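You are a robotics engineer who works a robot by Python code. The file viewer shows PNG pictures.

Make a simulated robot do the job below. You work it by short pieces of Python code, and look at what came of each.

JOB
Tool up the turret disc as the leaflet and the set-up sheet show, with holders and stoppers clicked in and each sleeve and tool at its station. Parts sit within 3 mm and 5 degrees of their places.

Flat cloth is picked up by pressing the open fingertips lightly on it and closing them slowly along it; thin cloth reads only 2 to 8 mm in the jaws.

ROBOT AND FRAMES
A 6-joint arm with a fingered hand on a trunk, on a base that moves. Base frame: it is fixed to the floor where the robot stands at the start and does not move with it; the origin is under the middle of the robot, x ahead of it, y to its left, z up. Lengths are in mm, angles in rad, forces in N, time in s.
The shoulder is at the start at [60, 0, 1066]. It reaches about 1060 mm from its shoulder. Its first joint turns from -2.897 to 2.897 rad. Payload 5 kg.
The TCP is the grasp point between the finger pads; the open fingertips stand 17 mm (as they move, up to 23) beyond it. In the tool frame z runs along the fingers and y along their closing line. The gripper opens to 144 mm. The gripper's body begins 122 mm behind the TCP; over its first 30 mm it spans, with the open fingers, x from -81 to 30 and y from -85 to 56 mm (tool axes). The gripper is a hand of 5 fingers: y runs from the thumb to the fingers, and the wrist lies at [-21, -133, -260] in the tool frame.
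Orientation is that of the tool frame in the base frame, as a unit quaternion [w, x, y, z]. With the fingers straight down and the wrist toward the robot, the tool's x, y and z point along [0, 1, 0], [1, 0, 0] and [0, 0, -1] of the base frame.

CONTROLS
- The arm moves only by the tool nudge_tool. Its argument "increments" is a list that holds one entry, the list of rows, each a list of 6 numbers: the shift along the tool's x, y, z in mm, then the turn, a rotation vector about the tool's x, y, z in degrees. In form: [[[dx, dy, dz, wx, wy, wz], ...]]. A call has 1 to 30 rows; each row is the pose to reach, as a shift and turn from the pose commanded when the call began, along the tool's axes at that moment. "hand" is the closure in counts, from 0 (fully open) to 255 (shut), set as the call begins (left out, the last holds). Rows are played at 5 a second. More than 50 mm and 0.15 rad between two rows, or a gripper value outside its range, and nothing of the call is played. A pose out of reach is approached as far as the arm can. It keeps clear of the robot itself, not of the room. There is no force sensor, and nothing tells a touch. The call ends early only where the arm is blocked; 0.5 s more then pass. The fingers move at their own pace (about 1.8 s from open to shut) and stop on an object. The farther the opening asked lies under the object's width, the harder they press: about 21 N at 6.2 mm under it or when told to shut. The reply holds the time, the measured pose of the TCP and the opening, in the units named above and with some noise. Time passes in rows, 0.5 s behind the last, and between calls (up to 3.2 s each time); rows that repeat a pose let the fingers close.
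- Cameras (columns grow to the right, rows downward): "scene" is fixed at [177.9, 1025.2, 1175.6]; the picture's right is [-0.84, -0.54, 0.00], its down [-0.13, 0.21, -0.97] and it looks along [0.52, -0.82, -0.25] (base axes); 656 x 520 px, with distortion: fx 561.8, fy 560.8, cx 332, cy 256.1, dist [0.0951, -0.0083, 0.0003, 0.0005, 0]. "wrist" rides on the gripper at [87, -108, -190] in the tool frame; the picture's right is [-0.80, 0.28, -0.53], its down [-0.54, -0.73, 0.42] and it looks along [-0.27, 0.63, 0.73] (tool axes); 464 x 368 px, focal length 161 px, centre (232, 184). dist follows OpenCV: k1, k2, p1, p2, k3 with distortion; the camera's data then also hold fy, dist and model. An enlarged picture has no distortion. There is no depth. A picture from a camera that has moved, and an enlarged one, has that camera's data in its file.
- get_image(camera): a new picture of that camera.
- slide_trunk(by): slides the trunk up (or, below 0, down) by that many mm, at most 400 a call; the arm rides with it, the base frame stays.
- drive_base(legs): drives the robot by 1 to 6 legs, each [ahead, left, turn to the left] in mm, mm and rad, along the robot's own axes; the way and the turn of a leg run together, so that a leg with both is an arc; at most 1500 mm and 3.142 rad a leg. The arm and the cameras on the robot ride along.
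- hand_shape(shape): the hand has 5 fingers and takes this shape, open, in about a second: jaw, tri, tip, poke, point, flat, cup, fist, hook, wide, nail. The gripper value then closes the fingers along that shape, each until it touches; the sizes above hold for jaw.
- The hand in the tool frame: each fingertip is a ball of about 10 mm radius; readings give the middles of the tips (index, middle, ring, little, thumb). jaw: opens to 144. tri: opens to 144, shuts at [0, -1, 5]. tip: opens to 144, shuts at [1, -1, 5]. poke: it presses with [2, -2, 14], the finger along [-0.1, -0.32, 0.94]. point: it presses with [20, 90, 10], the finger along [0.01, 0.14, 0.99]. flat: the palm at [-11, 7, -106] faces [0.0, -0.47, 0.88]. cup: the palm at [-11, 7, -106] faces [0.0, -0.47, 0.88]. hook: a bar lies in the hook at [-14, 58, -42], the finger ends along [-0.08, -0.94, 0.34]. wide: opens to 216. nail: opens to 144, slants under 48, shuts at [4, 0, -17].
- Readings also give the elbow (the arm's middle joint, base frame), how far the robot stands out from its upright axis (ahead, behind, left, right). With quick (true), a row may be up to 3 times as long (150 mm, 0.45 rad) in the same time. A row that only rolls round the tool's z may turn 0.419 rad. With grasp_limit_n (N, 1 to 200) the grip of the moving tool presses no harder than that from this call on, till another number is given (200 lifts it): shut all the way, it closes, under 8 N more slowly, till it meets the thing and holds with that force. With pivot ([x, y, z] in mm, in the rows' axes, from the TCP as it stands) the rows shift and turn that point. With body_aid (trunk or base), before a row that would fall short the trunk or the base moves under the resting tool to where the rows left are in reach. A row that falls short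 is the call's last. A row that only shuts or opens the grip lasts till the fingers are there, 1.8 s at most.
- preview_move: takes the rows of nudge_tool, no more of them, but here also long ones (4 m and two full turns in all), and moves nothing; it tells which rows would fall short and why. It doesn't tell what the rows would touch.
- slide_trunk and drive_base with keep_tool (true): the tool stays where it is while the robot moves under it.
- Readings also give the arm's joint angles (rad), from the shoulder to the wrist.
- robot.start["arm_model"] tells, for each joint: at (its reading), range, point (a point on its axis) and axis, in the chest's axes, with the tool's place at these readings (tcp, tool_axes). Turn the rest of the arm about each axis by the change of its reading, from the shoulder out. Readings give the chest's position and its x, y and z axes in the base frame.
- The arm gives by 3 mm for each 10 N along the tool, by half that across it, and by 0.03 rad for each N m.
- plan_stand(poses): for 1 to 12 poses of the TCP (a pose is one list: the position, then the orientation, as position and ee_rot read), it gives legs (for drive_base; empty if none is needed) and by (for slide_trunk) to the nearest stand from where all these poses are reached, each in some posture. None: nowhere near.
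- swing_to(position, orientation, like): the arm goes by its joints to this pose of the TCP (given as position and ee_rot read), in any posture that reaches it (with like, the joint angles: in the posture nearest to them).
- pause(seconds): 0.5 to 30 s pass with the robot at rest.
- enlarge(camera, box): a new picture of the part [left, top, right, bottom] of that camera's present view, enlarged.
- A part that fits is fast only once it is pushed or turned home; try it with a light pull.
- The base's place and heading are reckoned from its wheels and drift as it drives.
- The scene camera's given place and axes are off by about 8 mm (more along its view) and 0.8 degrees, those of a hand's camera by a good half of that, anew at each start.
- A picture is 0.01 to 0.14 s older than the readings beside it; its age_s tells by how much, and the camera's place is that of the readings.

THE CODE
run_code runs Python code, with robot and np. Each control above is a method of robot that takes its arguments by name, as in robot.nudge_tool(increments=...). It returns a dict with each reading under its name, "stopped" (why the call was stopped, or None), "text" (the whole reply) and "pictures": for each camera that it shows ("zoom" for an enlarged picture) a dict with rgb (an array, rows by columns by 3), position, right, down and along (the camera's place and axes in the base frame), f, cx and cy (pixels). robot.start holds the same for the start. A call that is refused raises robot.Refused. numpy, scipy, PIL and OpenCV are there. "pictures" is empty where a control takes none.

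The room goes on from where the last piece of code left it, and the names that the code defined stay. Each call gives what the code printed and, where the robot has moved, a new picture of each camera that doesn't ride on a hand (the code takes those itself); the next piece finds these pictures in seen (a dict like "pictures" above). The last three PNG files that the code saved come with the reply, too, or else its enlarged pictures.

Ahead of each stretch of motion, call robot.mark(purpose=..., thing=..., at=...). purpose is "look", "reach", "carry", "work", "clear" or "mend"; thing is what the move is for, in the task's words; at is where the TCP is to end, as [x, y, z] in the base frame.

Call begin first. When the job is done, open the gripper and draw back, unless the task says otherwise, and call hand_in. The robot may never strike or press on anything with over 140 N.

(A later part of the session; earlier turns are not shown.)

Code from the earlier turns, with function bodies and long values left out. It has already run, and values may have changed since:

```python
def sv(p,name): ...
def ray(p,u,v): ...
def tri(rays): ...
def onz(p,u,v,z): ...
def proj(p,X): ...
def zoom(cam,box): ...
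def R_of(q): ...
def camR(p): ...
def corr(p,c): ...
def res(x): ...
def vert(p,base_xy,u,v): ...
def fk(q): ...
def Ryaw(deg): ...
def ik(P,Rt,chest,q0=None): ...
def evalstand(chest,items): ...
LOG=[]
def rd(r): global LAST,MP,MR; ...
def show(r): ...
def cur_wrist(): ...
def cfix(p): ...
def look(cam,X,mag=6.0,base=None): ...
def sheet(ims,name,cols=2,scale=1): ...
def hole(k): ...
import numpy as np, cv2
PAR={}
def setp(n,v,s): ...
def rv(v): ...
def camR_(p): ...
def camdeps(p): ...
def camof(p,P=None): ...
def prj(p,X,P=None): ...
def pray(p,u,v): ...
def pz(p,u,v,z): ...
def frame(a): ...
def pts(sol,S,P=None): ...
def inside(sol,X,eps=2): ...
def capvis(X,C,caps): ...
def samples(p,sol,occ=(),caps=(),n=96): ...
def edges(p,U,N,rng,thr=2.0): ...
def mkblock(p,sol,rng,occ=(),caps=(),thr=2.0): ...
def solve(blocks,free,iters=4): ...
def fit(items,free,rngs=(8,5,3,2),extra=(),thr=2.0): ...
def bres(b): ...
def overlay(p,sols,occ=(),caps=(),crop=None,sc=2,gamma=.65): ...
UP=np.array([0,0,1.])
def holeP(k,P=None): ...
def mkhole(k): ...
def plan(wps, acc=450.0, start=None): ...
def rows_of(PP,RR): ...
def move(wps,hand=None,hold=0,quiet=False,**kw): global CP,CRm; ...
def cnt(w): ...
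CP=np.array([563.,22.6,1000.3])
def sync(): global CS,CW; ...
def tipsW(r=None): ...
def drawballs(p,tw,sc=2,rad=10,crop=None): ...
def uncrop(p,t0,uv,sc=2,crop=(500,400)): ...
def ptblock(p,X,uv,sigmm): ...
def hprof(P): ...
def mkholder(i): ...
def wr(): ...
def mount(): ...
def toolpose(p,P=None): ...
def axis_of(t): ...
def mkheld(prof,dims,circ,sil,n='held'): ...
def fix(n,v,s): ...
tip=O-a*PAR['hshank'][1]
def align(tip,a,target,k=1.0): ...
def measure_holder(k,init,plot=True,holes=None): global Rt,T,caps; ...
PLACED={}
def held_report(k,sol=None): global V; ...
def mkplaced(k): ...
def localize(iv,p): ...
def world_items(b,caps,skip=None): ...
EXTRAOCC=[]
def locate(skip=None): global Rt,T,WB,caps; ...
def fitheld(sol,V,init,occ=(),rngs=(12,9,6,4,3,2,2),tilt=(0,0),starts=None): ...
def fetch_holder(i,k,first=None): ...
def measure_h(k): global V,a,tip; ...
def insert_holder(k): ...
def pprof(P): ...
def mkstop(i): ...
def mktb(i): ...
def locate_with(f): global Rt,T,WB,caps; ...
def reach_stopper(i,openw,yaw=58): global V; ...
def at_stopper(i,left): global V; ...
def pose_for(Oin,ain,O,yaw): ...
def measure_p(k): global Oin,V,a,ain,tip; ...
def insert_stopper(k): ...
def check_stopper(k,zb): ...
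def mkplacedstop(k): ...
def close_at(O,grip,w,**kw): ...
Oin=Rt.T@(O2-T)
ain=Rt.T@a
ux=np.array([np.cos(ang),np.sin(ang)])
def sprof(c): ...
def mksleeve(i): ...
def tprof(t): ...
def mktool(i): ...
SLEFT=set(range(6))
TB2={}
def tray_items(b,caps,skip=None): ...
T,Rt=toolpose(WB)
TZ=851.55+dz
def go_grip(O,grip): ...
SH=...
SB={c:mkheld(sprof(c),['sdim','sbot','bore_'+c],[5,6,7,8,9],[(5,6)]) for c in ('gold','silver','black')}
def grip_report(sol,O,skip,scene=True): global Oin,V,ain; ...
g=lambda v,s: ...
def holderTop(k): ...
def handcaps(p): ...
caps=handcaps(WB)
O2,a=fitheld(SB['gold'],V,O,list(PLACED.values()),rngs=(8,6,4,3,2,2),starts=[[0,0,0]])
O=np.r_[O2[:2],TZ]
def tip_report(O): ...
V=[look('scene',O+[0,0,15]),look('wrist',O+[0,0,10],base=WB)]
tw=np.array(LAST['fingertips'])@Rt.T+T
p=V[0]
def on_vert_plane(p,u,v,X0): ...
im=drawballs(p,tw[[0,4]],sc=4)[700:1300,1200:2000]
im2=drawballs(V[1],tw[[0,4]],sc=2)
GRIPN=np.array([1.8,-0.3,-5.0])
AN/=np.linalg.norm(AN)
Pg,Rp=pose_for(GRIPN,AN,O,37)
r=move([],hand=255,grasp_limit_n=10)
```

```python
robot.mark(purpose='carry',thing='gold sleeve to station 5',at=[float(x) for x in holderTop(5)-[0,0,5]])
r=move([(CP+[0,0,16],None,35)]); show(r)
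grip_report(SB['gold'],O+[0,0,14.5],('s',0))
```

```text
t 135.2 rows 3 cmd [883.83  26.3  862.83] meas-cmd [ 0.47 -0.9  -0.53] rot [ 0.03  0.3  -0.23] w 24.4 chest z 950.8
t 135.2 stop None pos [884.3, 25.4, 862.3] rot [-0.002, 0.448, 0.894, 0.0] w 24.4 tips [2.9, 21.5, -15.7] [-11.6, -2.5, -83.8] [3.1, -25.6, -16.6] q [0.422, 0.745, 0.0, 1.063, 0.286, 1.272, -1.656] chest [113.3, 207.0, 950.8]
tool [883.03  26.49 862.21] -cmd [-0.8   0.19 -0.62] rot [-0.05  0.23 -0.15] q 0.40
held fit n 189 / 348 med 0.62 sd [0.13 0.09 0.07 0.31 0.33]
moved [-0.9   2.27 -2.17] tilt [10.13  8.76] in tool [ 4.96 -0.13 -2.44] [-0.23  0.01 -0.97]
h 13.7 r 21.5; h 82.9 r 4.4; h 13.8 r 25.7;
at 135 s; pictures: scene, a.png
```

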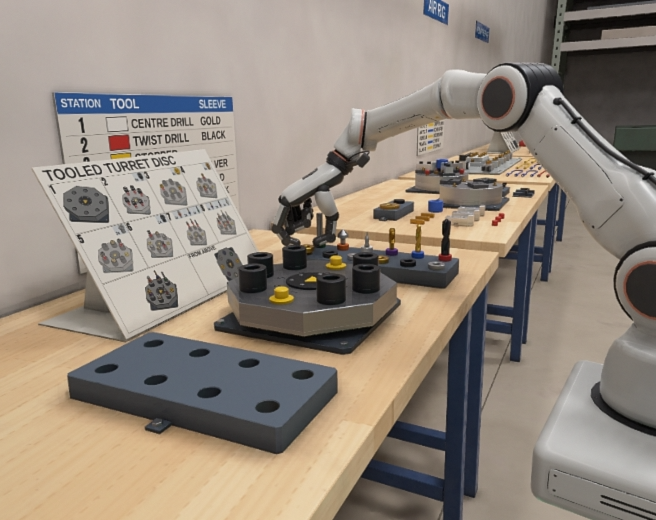

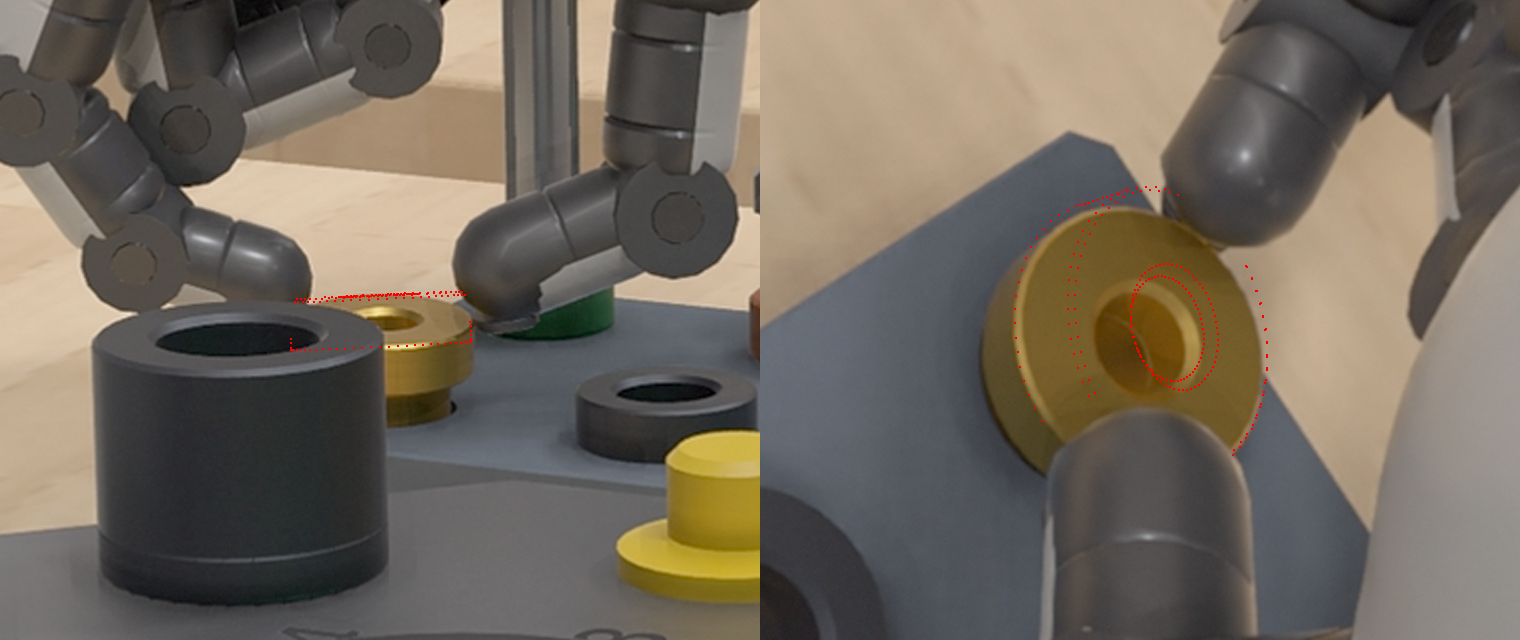

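```python
O2,a=fitheld(SB['gold'],V,O+[0,0,8],list(PLACED.values()),rngs=(10,8,6,4,3,2,2))
print(O2-O,PAR['held'][3:],Rt.T@(O2-T))
tw=np.array(LAST['fingertips'])@Rt.T+T
for t in tw[[0,4]]:
    d=t-O2; print('h %.1f r %.1f'%(d@a,np.linalg.norm(d-(d@a)*a)))
sheet([overlay(V[0],[SB['gold']],list(PLACED.values()),caps,crop=(1000,640),sc=4),overlay(V[1],[SB['gold']],(),caps,crop=(760,640),sc=3)],'a.png')
```

```text
held fit n 483 / 591 med 0.29 sd [0.06 0.06 0.05 0.32 0.25]
[-0.38  0.46  7.65] [-1.73 -2.95] [ 3.2  -0.78  2.24]
h 17.3 r 22.8
h 19.4 r 24.4
at 135 s; pictures: a.png
```

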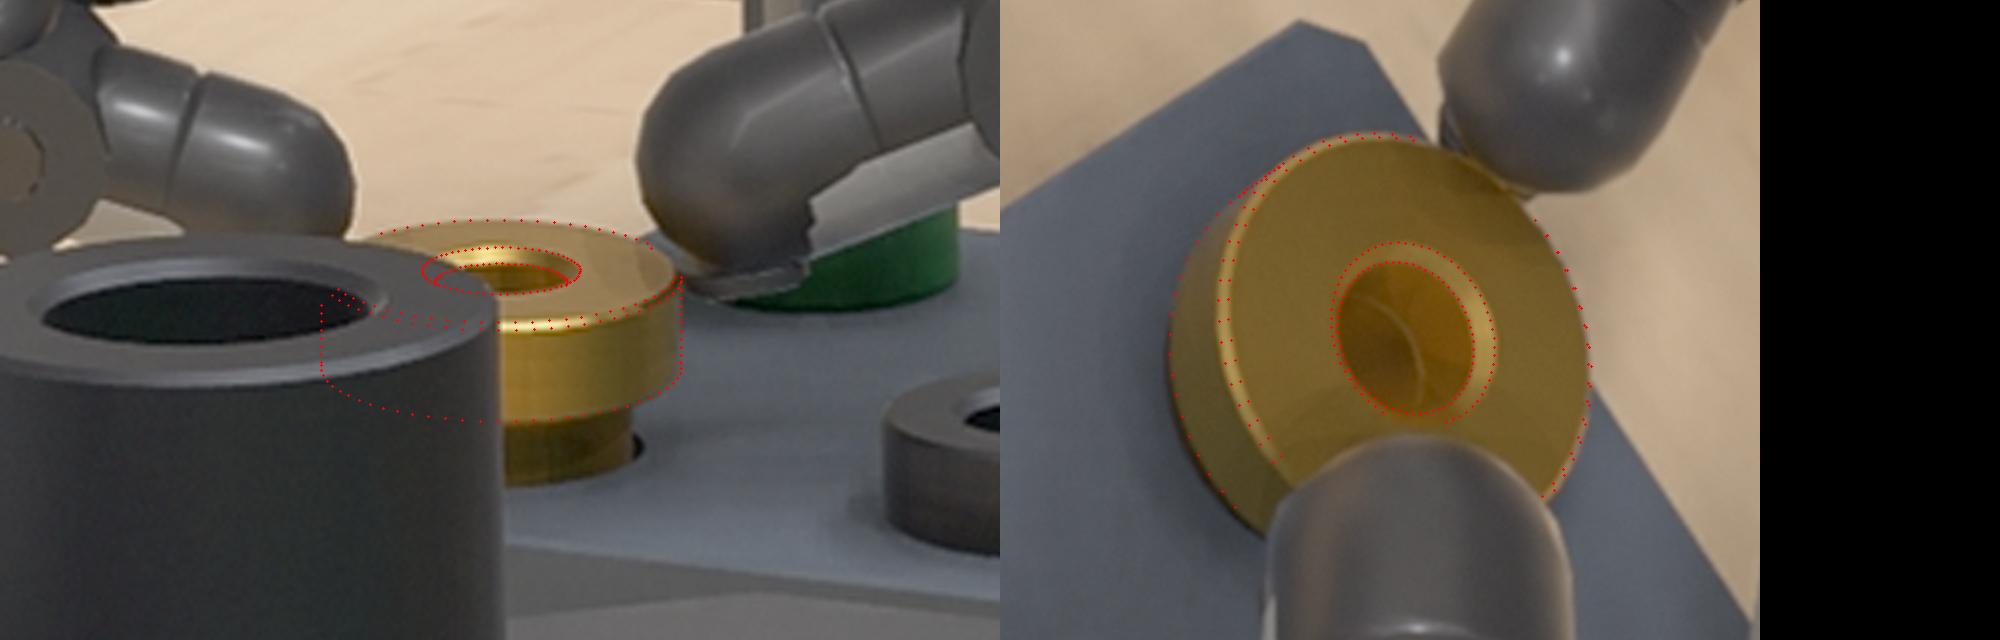

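```python
r=move([(CP+[1.3,-0.1,0],None,10,0.5),(CP+[1.3,-0.1,12],None,25)],hand=255,grasp_limit_n=18,hold=3); show(r)
def grip_report(sol,O,skip,starts=([0,0,0],[0,0,-2.5],[0,0,2.5]),tilt=(0,0)):
    global Oin,ain,V,O2,a
    locate_with(lambda b,caps:tray_items(b,caps,skip))
    V=[look('scene',O+[0,0,15]),look('wrist',O+[0,0,10],base=WB)]
    O2,a=fitheld(sol,V,O,list(PLACED.values())+EXTRAOCC,rngs=(12,10,8,6,4,3,2,2),starts=starts,tilt=tilt)
    Oin=Rt.T@(O2-T); ain=Rt.T@a; print('O',O2,'moved',O2-O,'tilt',PAR['held'][3:],'in tool',Oin,ain)
    for t in np.array(LAST['fingertips'])[[0,4]]:
        d=T+Rt@t-O2; print('h %.1f r %.1f'%(d@a,np.linalg.norm(d-(d@a)*a)),end='; ')
    sheet([overlay(V[0],[sol],list(PLACED.values()),caps,crop=(900,700),sc=3),overlay(V[1],[sol],(),caps,crop=(760,700),sc=2)],'a.png')
grip_report(SB['gold'],O2+[1.2,0,12],('s',0))
```

```text
t 136.8 rows 7 cmd [885.13  26.2  874.83] meas-cmd [ 0.37  0.   -0.23] rot [ 0.03  0.3  -0.23] w 22.5 chest z 950.9
t 136.8 stop None pos [885.5, 26.2, 874.6] rot [-0.002, 0.448, 0.894, 0.0] w 22.5 tips [2.7, 21.5, -15.2] [-11.6, -2.5, -83.8] [3.1, -25.4, -17.0] q [0.422, 0.744, 0.0, 1.037, 0.269, 1.3, -1.648] chest [113.3, 207.0, 950.9]
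tool [884.23  25.8  874.35] -cmd [-0.9  -0.39 -0.49] rot [-0.01  0.25 -0.14] q 0.38
held fit n 558 / 659 med 0.22 sd [0.06 0.05 0.04 0.22 0.22]
O [881.74  28.31 871.3 ] moved [ 0.06 -0.26 -0.67] tilt [-0.28 -1.17] in tool [ 3.49 -0.48  3.05] [ 0.02 -0.01 -1.  ]
h 17.9 r 22.3; h 20.4 r 24.6;
at 137 s; pictures: scene, a.png
```

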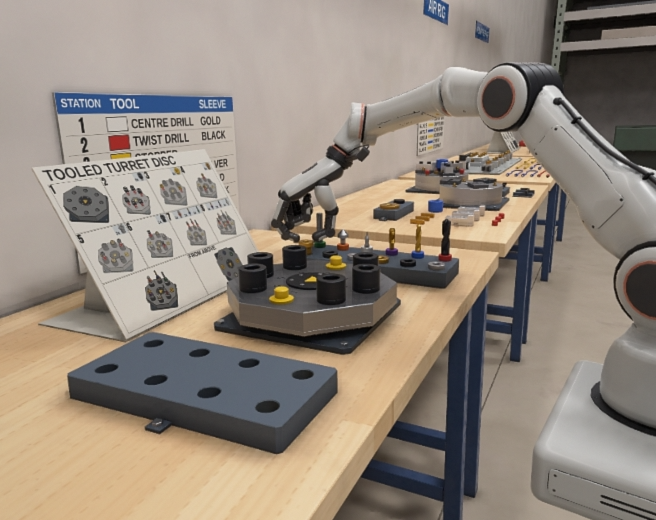

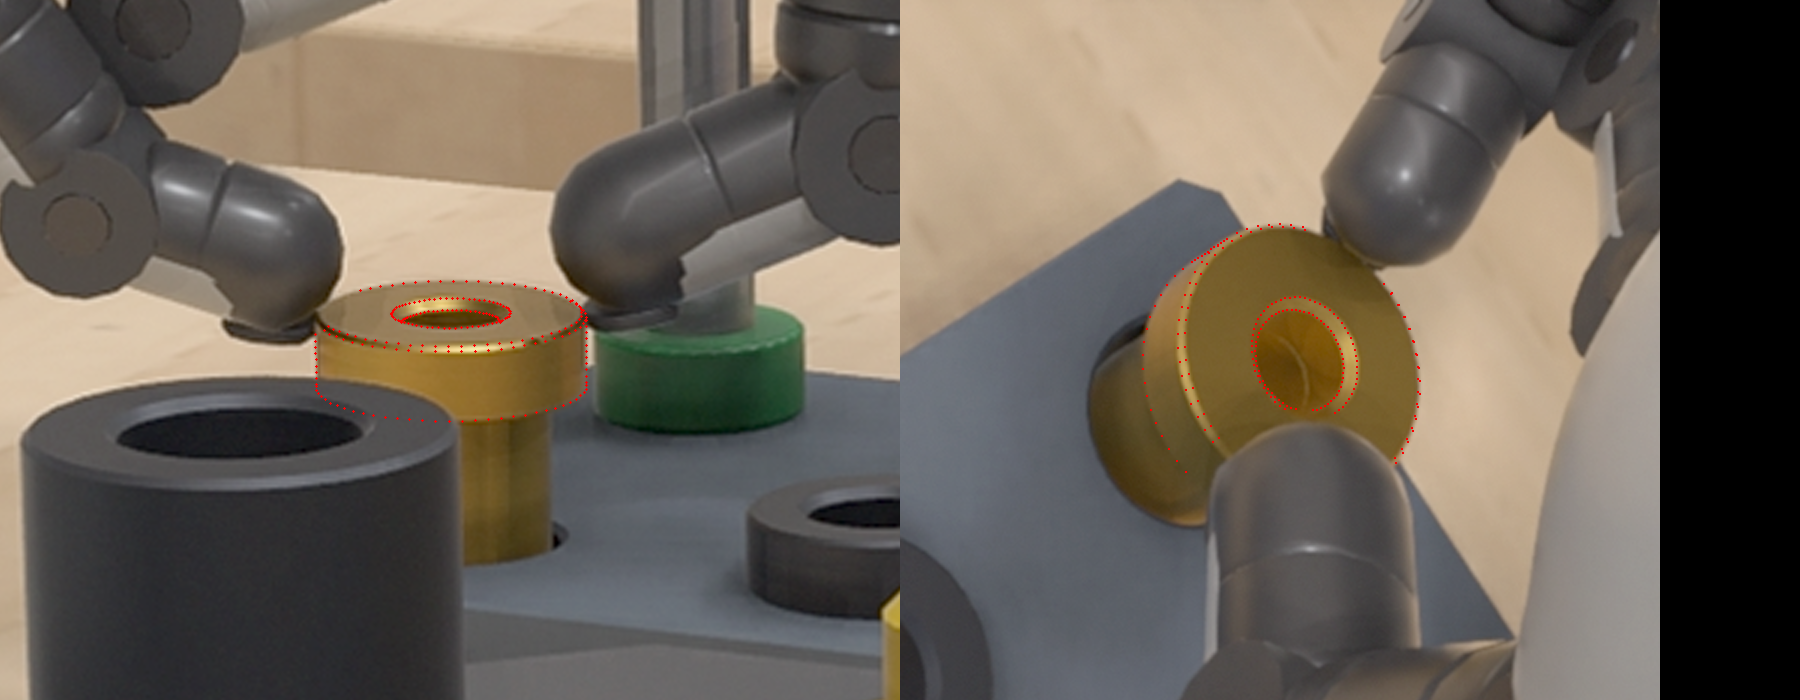

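```python
r=rd(robot.pause(seconds=2)); show(r)
grip_report(SB['gold'],O2,('s',0),starts=([0,0,0],[0,0,-2]))
```

```text
t 138.8 stop None pos [885.5, 26.2, 874.5] rot [-0.002, 0.448, 0.894, 0.0] w 22.5 tips [2.7, 21.5, -15.2] [-11.6, -2.5, -83.8] [3.1, -25.4, -17.0] q [0.422, 0.744, 0.0, 1.037, 0.269, 1.3, -1.648] chest [113.3, 207.0, 950.9]
tool [884.21  25.79 874.25] -cmd [-0.92 -0.41 -0.58] rot [-0.01  0.25 -0.14] q 0.39
held fit n 553 / 662 med 0.22 sd [0.06 0.05 0.04 0.22 0.21]
O [881.75  28.3  871.18] moved [ 0.01 -0.01 -0.13] tilt [-0.26 -1.23] in tool [ 3.48 -0.46  3.08] [ 0.02 -0.02 -1.  ]
h 17.9 r 22.3; h 20.5 r 24.6;
at 139 s; pictures: scene, a.png
```

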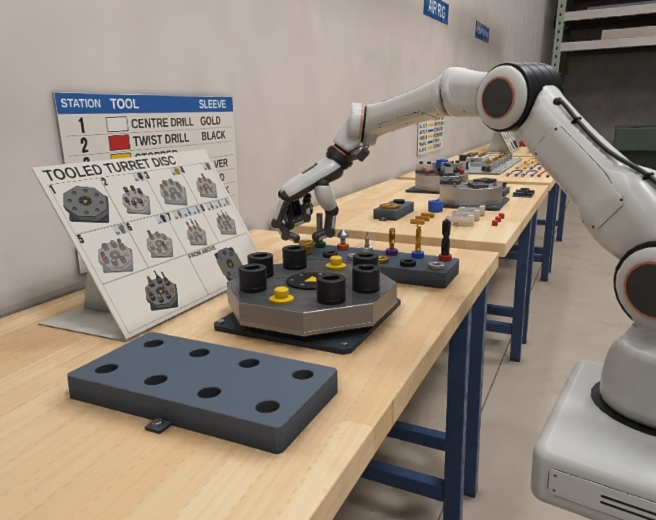

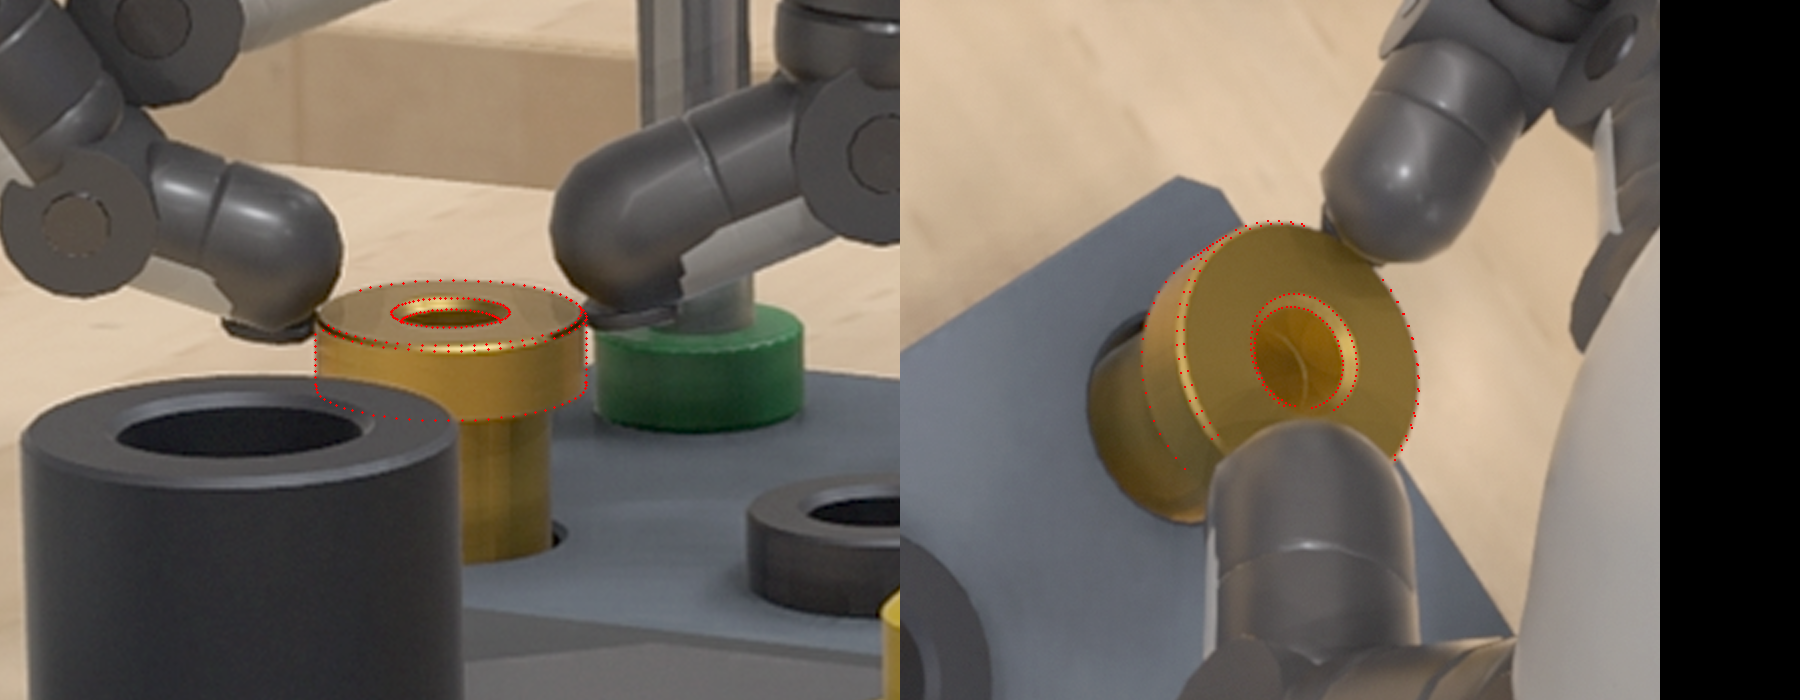

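```python
GRIPN=np.array([3.3,-0.4,0.0]); AN=np.array([0,0.010,-1.]); AN/=np.linalg.norm(AN)
O=np.r_[PAR['sl0'],TZ]; BIAS=T-CP
Pg,Rp=pose_for(GRIPN,AN,O,37); print(Pg-CP)
robot.mark(purpose='mend',thing='gold sleeve',at=[float(x) for x in Pg])
move([(Pg+[0,0,3.4],None,40)])
r=move([(Pg,Rp,15)],hand=cnt(40)); print(r['fingertips'])
locate_with(lambda b,caps:tray_items(b,caps,('s',0))); tip_report(O)
V=[look('scene',O+[0,0,15]),look('wrist',O+[0,0,10],base=WB)]
O2,a=fitheld(SB['gold'],V,O,list(PLACED.values()),rngs=(8,6,4,3,2,2),starts=[[0,0,0]]); print(O2-O,PAR['held'][3:])
sheet([g(V[0]['rgb'][100:360,180:540],2.6),g(V[1]['rgb'],1.8)],'a.png')
```

```text
[ -0.23   0.5  -21.92]
t 139.9 rows 3 cmd [884.9   26.69 856.31] meas-cmd [-0.2  -0.29  0.69] rot [ 0.03  0.3  -0.23] w 22.5 chest z 950.9
t 140.7 rows 2 cmd [884.9   26.69 852.91] meas-cmd [0.1  0.61 1.49] rot [-0.04  0.3  -0.08] w 27.2 chest z 950.8
[[3.2, 25.3, -14.8], [-11.6, -2.5, -83.8], [-34.9, -5.9, -92.7], [-51.7, -7.8, -99.8], [3.8, -27.4, -16.3]]
tool [883.71  27.35 853.11] -cmd [-1.18  0.66  0.2 ] rot [ 0.01  0.22 -0.14] q 0.42
h 15.8 r 26.0; h 16.9 r 26.7; O in tool [ 2.28 -0.84  0.78]
held fit n 452 / 615 med 0.39 sd [0.07 0.06 0.06 0.33 0.25]
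[-0.01  0.93 -0.02] [-0.29 -0.26]
at 141 s; pictures: scene, a.png
```

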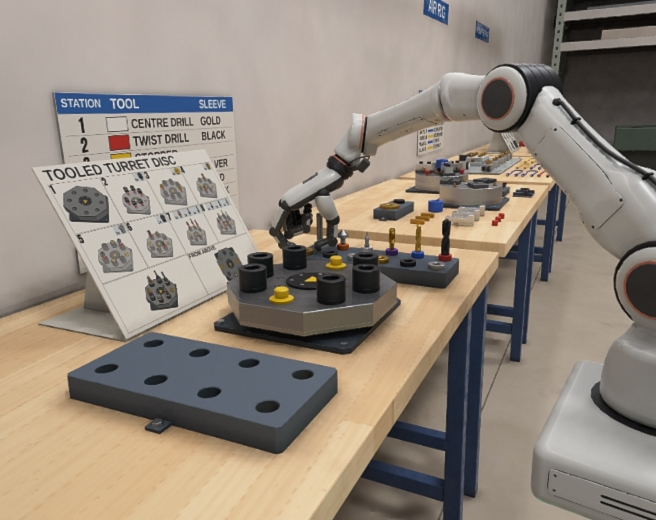

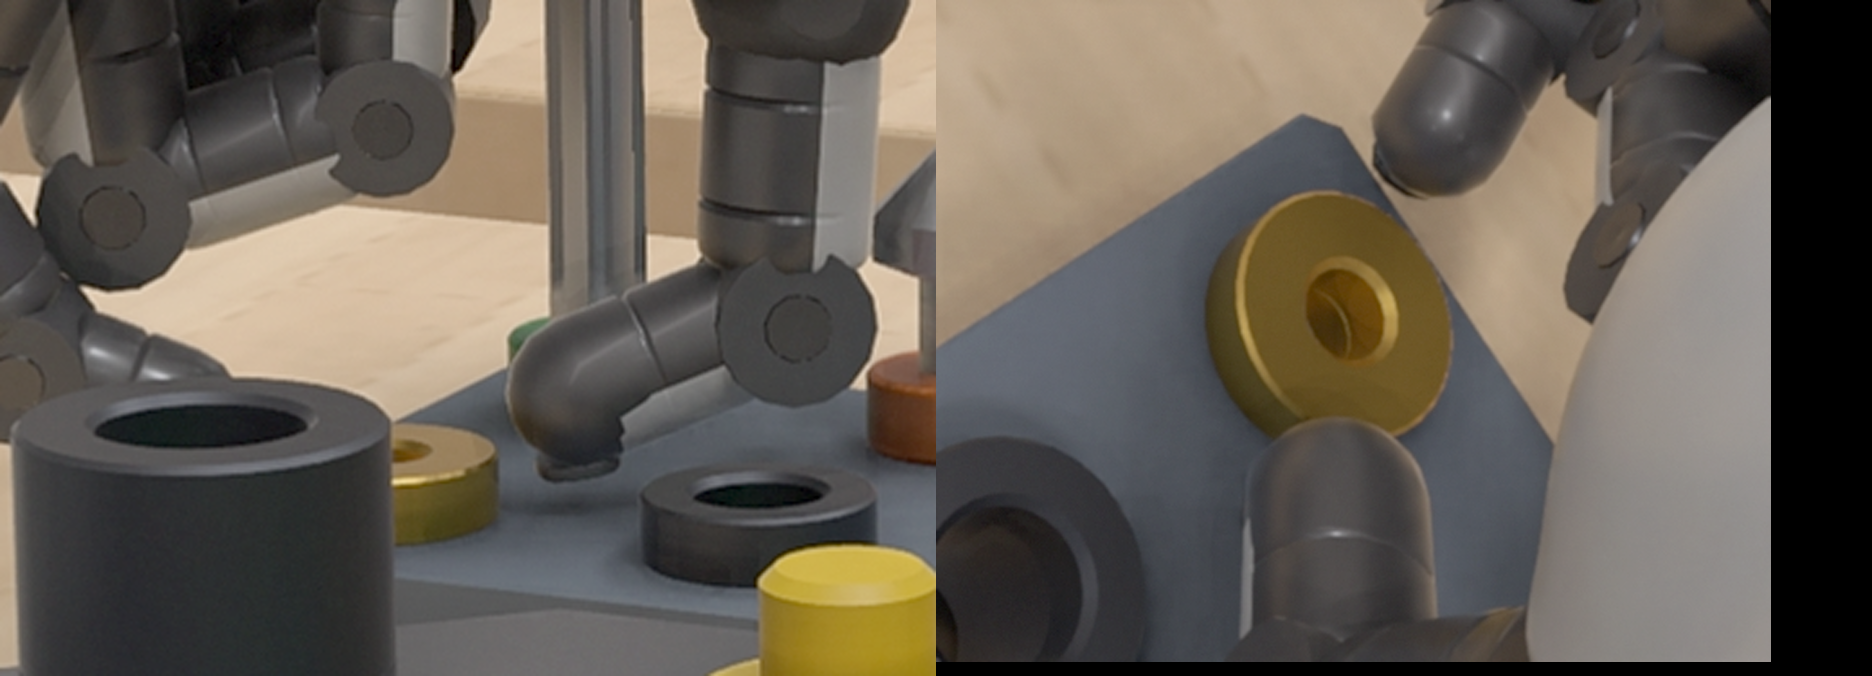

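```python
move([(CP+[0.2,-0.5,-0.8],None,15)],quiet=True)
r=move([],hand=cnt(13),grasp_limit_n=18); show(r)
grip_report(SB['gold'],O,('s',0),starts=([0,0,0],))
robot.mark(purpose='carry',thing='gold sleeve to station 5',at=[float(x) for x in holderTop(5)])
r=move([(CP+[0,0,20],None,40)]); show(r)
grip_report(SB['gold'],O+[0,0,19],('s',0))
```

```text
t 142.7 rows 1 cmd [885.1   26.19 852.11] meas-cmd [-0.3   1.01  1.39] rot [ 0.07 -0.   -0.23] w 24.8 chest z 950.9
t 142.7 stop None pos [884.8, 27.2, 853.5] rot [0.002, 0.448, 0.894, 0.005] w 24.8 tips [4.2, 21.0, -15.8] [-11.5, -5.6, -71.6] [3.6, -26.2, -18.1] q [0.424, 0.75, 0.0, 1.08, 0.312, 1.25, -1.672] chest [113.2, 207.1, 950.9]
tool [884.44  26.76 853.23] -cmd [-0.66  0.57  1.11] rot [ 0.03  0.14 -0.17] q 0.43
held fit n 438 / 564 med 0.33 sd [0.07 0.06 0.06 0.34 0.25]
O [880.91  29.12 852.37] moved [-0.76  0.44  0.04] tilt [-0.14 -0.46] in tool [ 4.   -1.42  0.86] [ 0.01  0.   -1.  ]
h 16.7 r 22.4; h 18.9 r 24.9; t 143.9 rows 3 cmd [885.1   26.19 872.11] meas-cmd [-0.3  -0.19 -1.31] rot [ 0.07  0.25 -0.13] w 21.6 chest z 950.8
t 143.9 stop None pos [884.8, 26.0, 870.8] rot [0.0, 0.447, 0.894, 0.004] w 21.6 tips [3.9, 20.9, -15.0] [-12.2, -4.1, -77.7] [2.7, -26.1, -17.1] q [0.424, 0.74, 0.0, 1.056, 0.288, 1.285, -1.658] chest [113.2, 207.0, 950.8]
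tool [883.66  26.99 870.53] -cmd [-1.44  0.8  -1.58] rot [-0.03  0.22 -0.15] q 0.39
held fit n 583 / 679 med 0.21 sd [0.06 0.05 0.04 0.24 0.22]
O [879.96  29.38 867.16] moved [-1.71  0.7  -4.17] tilt [-3.33 -3.47] in tool [ 4.13 -1.55  3.37] [ 0.08 -0.01 -1.  ]
h 18.1 r 22.6; h 20.4 r 24.6;
at 144 s; pictures: scene, a.png
```

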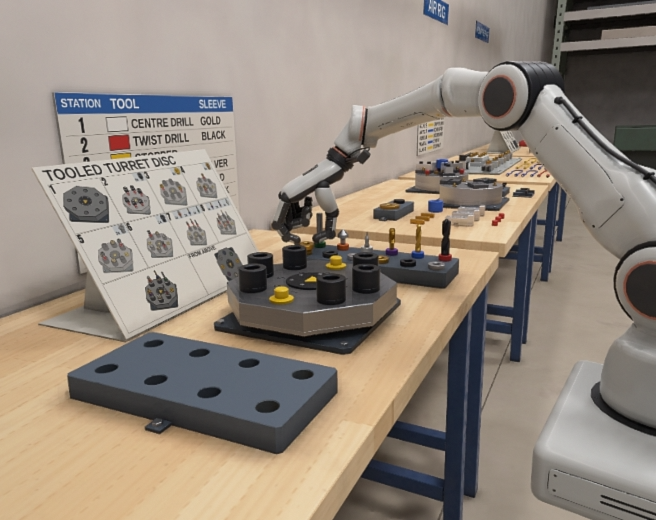

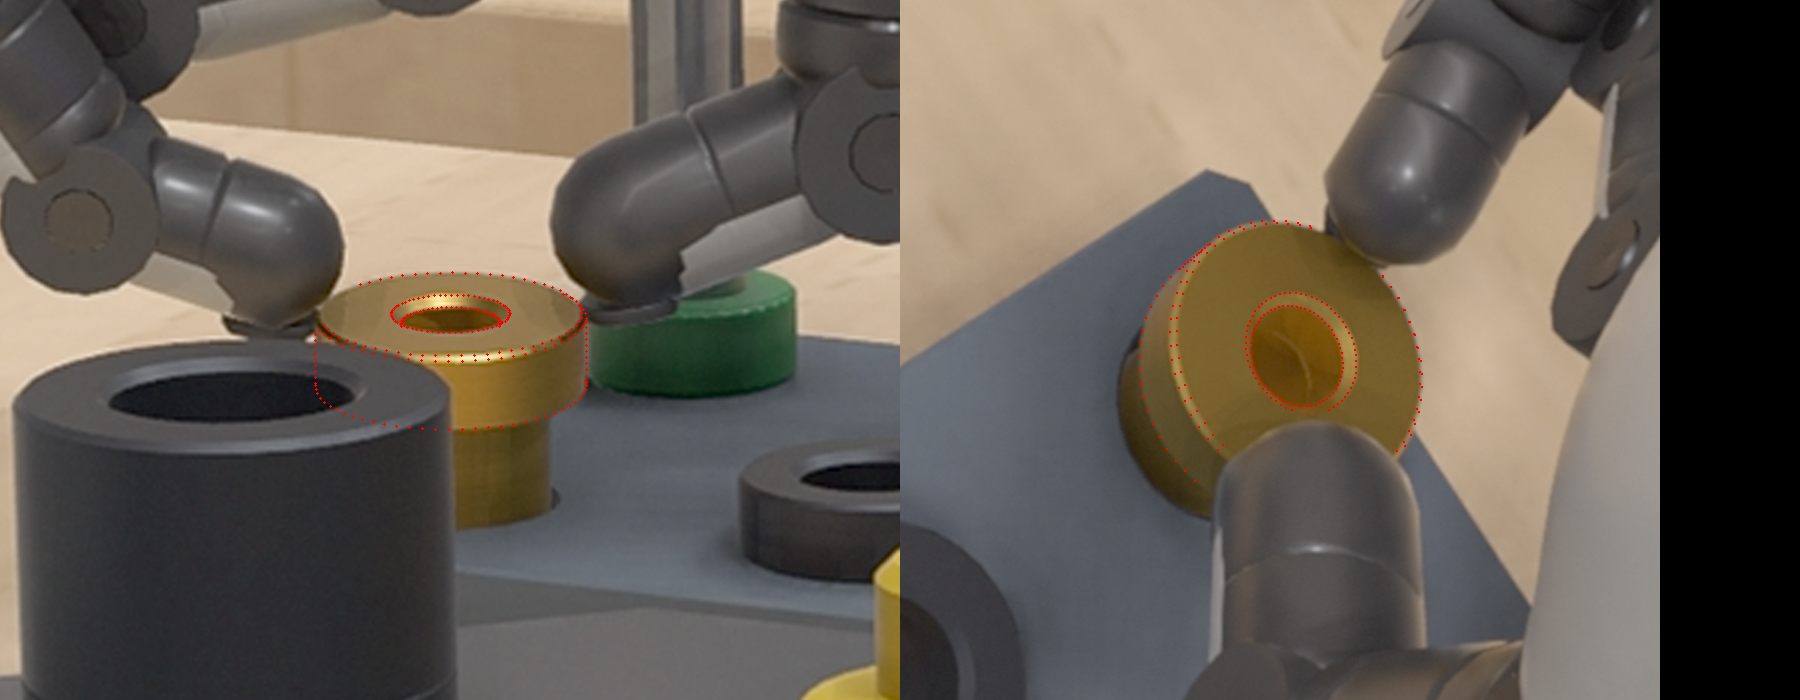

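```python
r=move([(CP+[2.0,-1.2,0.5],None,10,0.5),(CP+[2.0,-1.2,16],None,25)]); show(r)
grip_report(SB['gold'],O+[0,0,31.5],('s',0))
```

```text
t 145.3 rows 5 cmd [887.1   24.99 888.11] meas-cmd [ 1.   -0.09 -0.31] rot [ 0.07  0.25 -0.13] w 20.9 chest z 950.8
t 145.3 stop None pos [888.1, 24.9, 887.8] rot [0.0, 0.447, 0.894, 0.004] w 20.9 tips [2.9, 20.1, -14.5] [-12.0, -2.6, -83.6] [2.7, -26.1, -17.1] q [0.426, 0.742, 0.0, 1.011, 0.26, 1.326, -1.646] chest [113.3, 207.0, 950.8]
tool [886.26  25.08 887.43] -cmd [-0.83  0.09 -0.69] rot [-0.03  0.19 -0.14] q 0.37
held fit n 576 / 665 med 0.22 sd [0.06 0.05 0.04 0.22 0.21]
O [882.23  27.99 883.85] moved [ 0.56 -0.68  0.02] tilt [-0.1  -1.25] in tool [ 4.75 -1.5   3.57] [ 0.02 -0.01 -1.  ]
h 17.8 r 21.9; h 20.9 r 24.5;
at 145 s; pictures: scene, a.png
```

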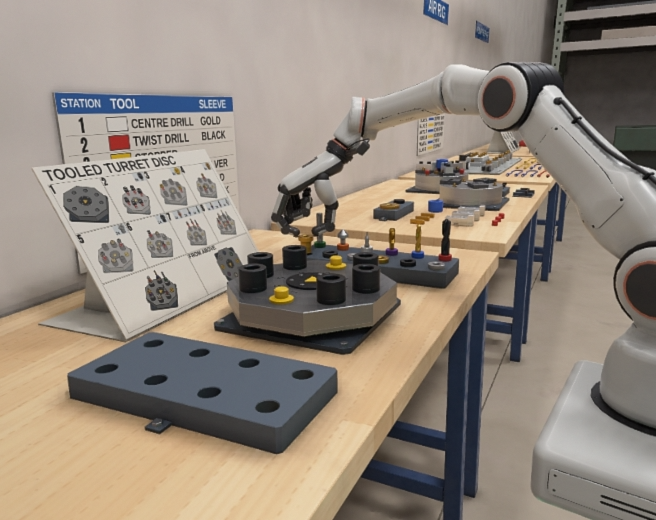

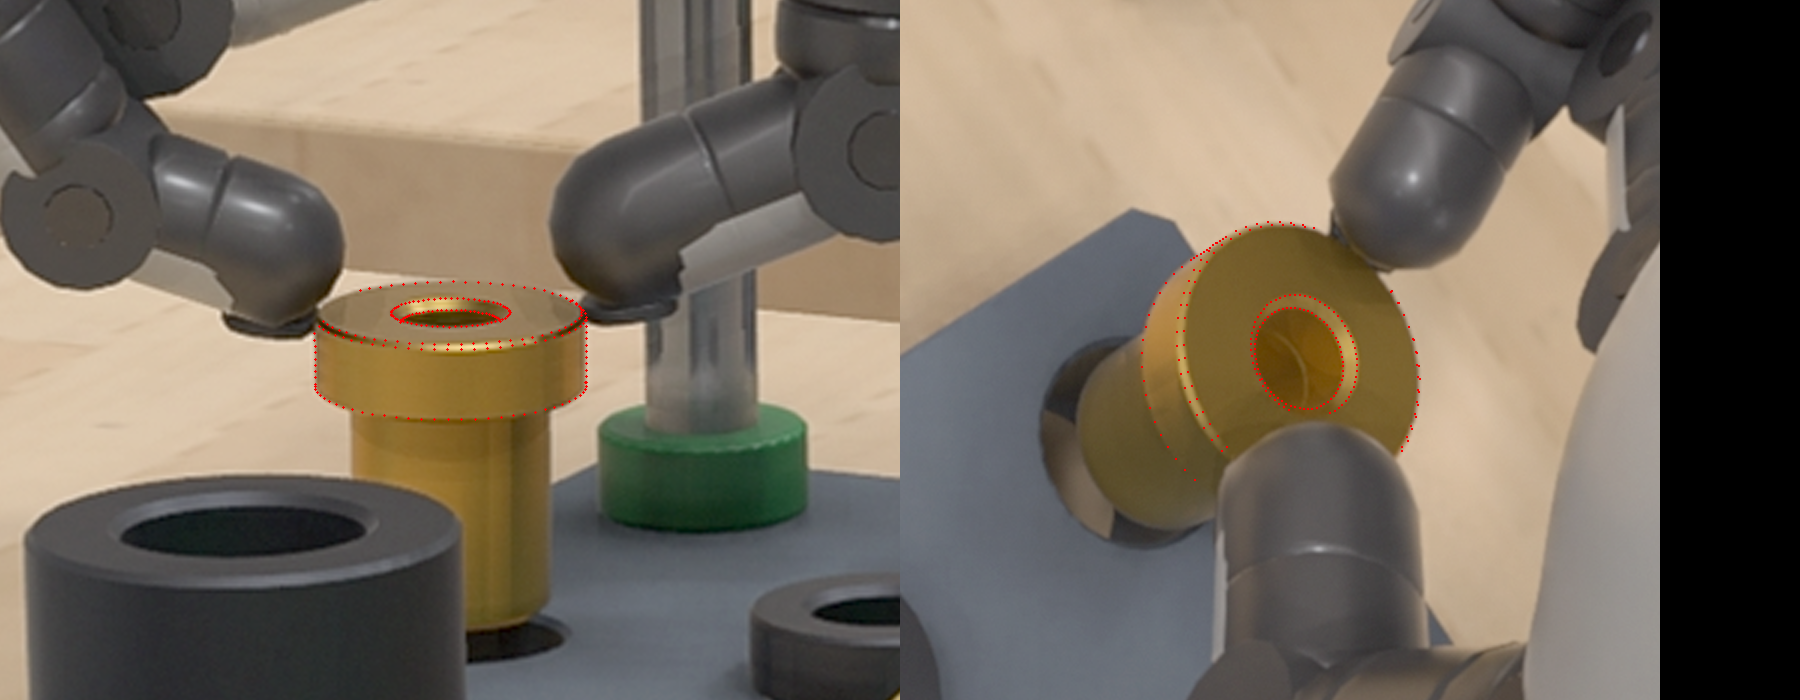

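```python
occ=list(PLACED.values())
B,sd=fit([(v,SH['gold'],occ,caps) for v in V],['sshank'],rngs=(12,8,5,3)); print(PAR['sshank'])
B,sd=fit([(v,SH['gold'],occ,caps) for v in V],['sshank','held','sbot'],rngs=(3,2,2)); print(PAR['sshank'],PAR['sbot'],PAR['held'])
sheet([overlay(V[0],[SH['gold']],occ,caps,crop=(900,700),sc=3),overlay(V[1],[SH['gold']],(),caps,crop=(760,700),sc=2)],'b.png')
SLEFT.discard(0)
def mktb2(n,r):
    return dict(deps=[n],fn=lambda P:(np.r_[P[n],TZ],UP,[(r,-28),(r,-1.2),(r+1.2,0),(30,0),(30,-28)]),circ=[1,2],sil=[])
TB2['sl0']=mktb2('sl0',13.4)
sheet([overlay(V[1],[TB2['sl0']],[SH['gold']],caps,crop=(500,500),sc=3),overlay(V[0],[TB2['sl0']],occ+[SH['gold']],caps,crop=(500,500),sc=4)],'a.png')
```

```text
[12.51 28.18  0.97]
[12.48 28.18  0.92] [0.52] [882.28  28.01 883.85   0.01  -1.44]
at 145 s; pictures: b.png, a.png
```

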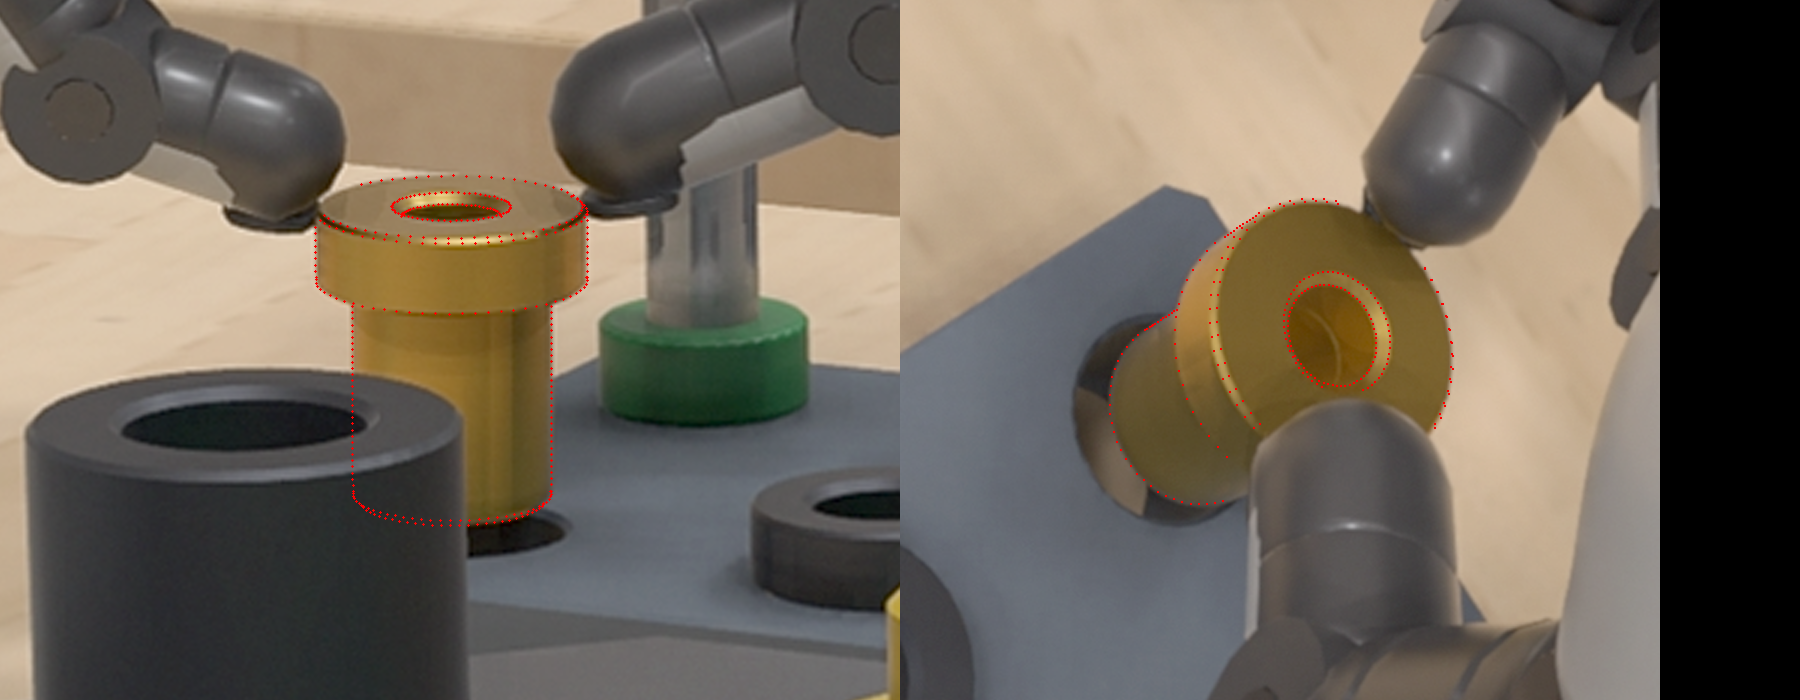

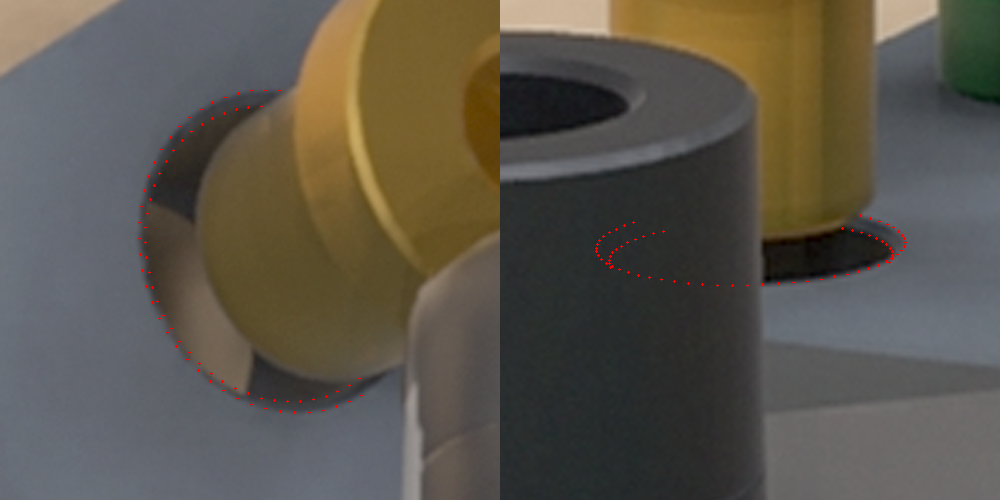

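```python
fix('sshank',[12.48,28.15,0.95],.01)
robot.mark(purpose='mend',thing='gold sleeve, seat it deeper in the grip',at=[float(x) for x in CP+np.r_[-ux*17,-7]])
p0=CP.copy(); gap=O2[2]-28.15-TZ; print(gap)
r=move([(p0+np.r_[-ux*17,0],None,40,2),(p0+np.r_[-ux*17,-gap-5.5],None,15)]); show(r)
grip_report(SH['gold'],np.r_[O2[:2]-ux*17,TZ+28.15],('s',0),starts=([0,0,0],[1,0,0],[-1,0,0]))
```

```text
3.373618151612277
t 146.7 rows 6 cmd [870.23  22.9  879.24] meas-cmd [ 0.57 -0.1   3.16] rot [-0.14  0.1  -0.34] w 21.7 chest z 951.0
t 146.7 stop None pos [870.8, 22.8, 882.4] rot [0.002, 0.449, 0.894, 0.003] w 21.7 tips [3.0, 21.0, -13.6] [-12.0, -2.6, -83.6] [2.7, -26.1, -17.1] q [0.44, 0.695, 0.0, 1.101, 0.286, 1.295, -1.674] chest [112.9, 207.0, 951.0]
tool [869.64  22.27 883.6 ] -cmd [-0.59 -0.63  4.36] rot [-0.02  0.17 -0.16] q 0.35
held fit n 741 / 894 med 0.30 sd [0.04 0.03 0.04 0.13 0.12]
O [865.66  25.28 880.36] moved [ 0.3  -0.63 -0.12] tilt [ 0.16 -0.4 ] in tool [ 4.79 -1.4   3.24] [ 0.  0. -1.]
h 16.8 r 22.5; h 20.3 r 24.8;
at 147 s; pictures: scene, a.png
```

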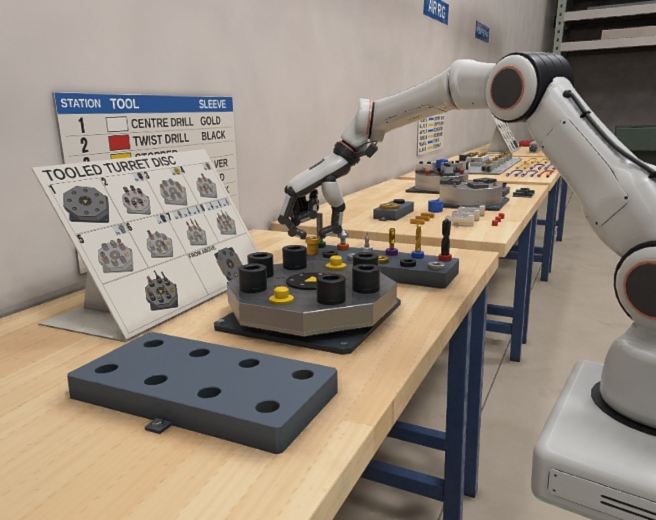

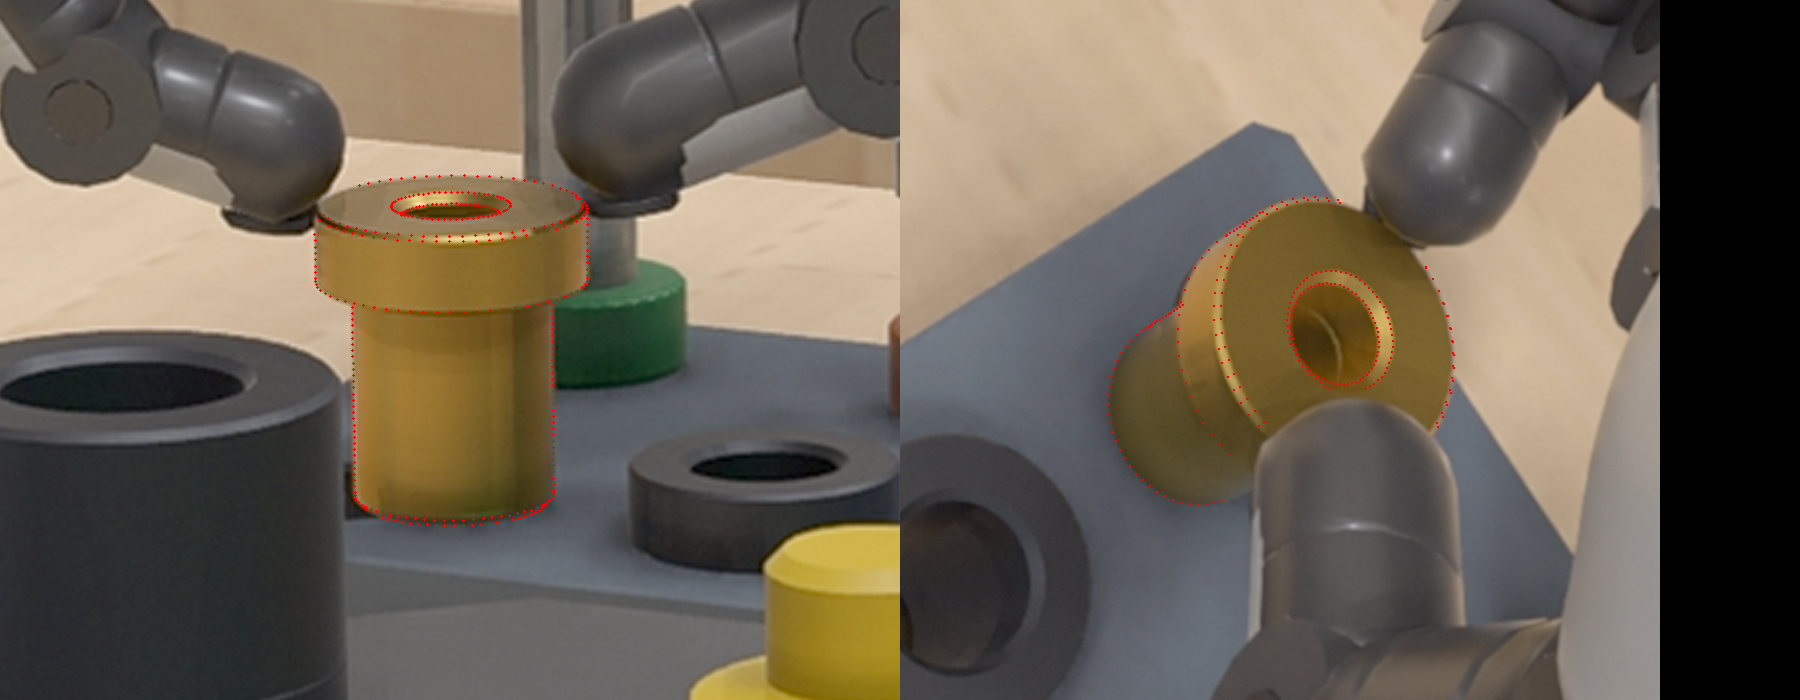

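```python
Oin=np.array([4.75,-1.45,3.5]); ain=np.array([0.01,-0.005,-1.]); ain/=np.linalg.norm(ain); BIAS=np.array([-0.6,0.2,-0.6])
Ht=holderTop(5); Ph,Rd=pose_for(Oin,ain,Ht+[0,0,28.15+6],30)
robot.mark(purpose='carry',thing='gold sleeve to station 5',at=[float(x) for x in Ph-[0,0,34]])
_plan=plan
def plan(wps,acc=None,start=None): return _plan(wps,acc or ACC,start)
ACC=300.
move([(np.r_[CP[:2]+[0,4],925],None,120,25),(np.r_[CP[:2]+[-15,65],964],None,160,30),(np.r_[Ph[:2],964],Rd,190,10),(Ph,None,60)])
SIN={}
def mkseated(k,c):
    n='v%d'%k; f=sprof(c)
    return dict(deps=[n,'sdim','bore_'+c],fn=lambda P:(P[n][:3],UP,f(P)),circ=[5,6,7,8,9],sil=[(5,6)])
def world_items(b,caps,skip=None):
    occ=list(PLACED.values())+list(EXTRAOCC)
    iv=[(look('wrist',PAR['s%d'%j][:3]+[0,0,(25 if j not in(3,7) else 8)],base=b),PLACED[j],occ,caps) for j in PLACED if j!=skip]
    return iv
def measure_s(k,c):
    global tip,a,V,Oin,ain
    locate(skip=k); H=holderTop(k)
    V=[look('scene',H+[0,0,22]),look('wrist',H+[0,0,22],base=WB)]
    aw=Rt@ain; oc=list(PLACED.values())+EXTRAOCC
    O,a=fitheld(SH[c],V,T+Rt@Oin,oc,tilt=np.degrees([-aw[1],aw[0]])); tip=O-a*PAR['sshank'][1]
    Oin=Rt.T@(O-T); ain=Rt.T@a
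    print('tip-hole',tip-H,'tilt',PAR['held'][3:],'in tool',Oin,ain)
    sheet([overlay(v,[SH[c],PLACED[k]],oc+[SH[c]],caps,crop=(700,700)) for v in V],'a.png')
measure_s(5,'gold')
```

```text
t 150.5 rows 13 cmd [805.51 282.33 957.67] meas-cmd [-1.41 -1.23 -0.47] rot [0.05 0.16 0.25] w 21.0 chest z 950.3
tool [803.01 282.25 957.5 ] -cmd [-2.51 -0.07 -0.17] rot [0.13 0.35 0.19] q 0.25
held fit n 780 / 894 med 0.25 sd [0.04 0.03 0.03 0.11 0.11]
tip-hole [-2.09 -0.75  6.55] tilt [-0.66  0.1 ] in tool [ 4.67 -1.62  3.41] [ 0.02 -0.   -1.  ]
at 150 s; pictures: scene, a.png
```

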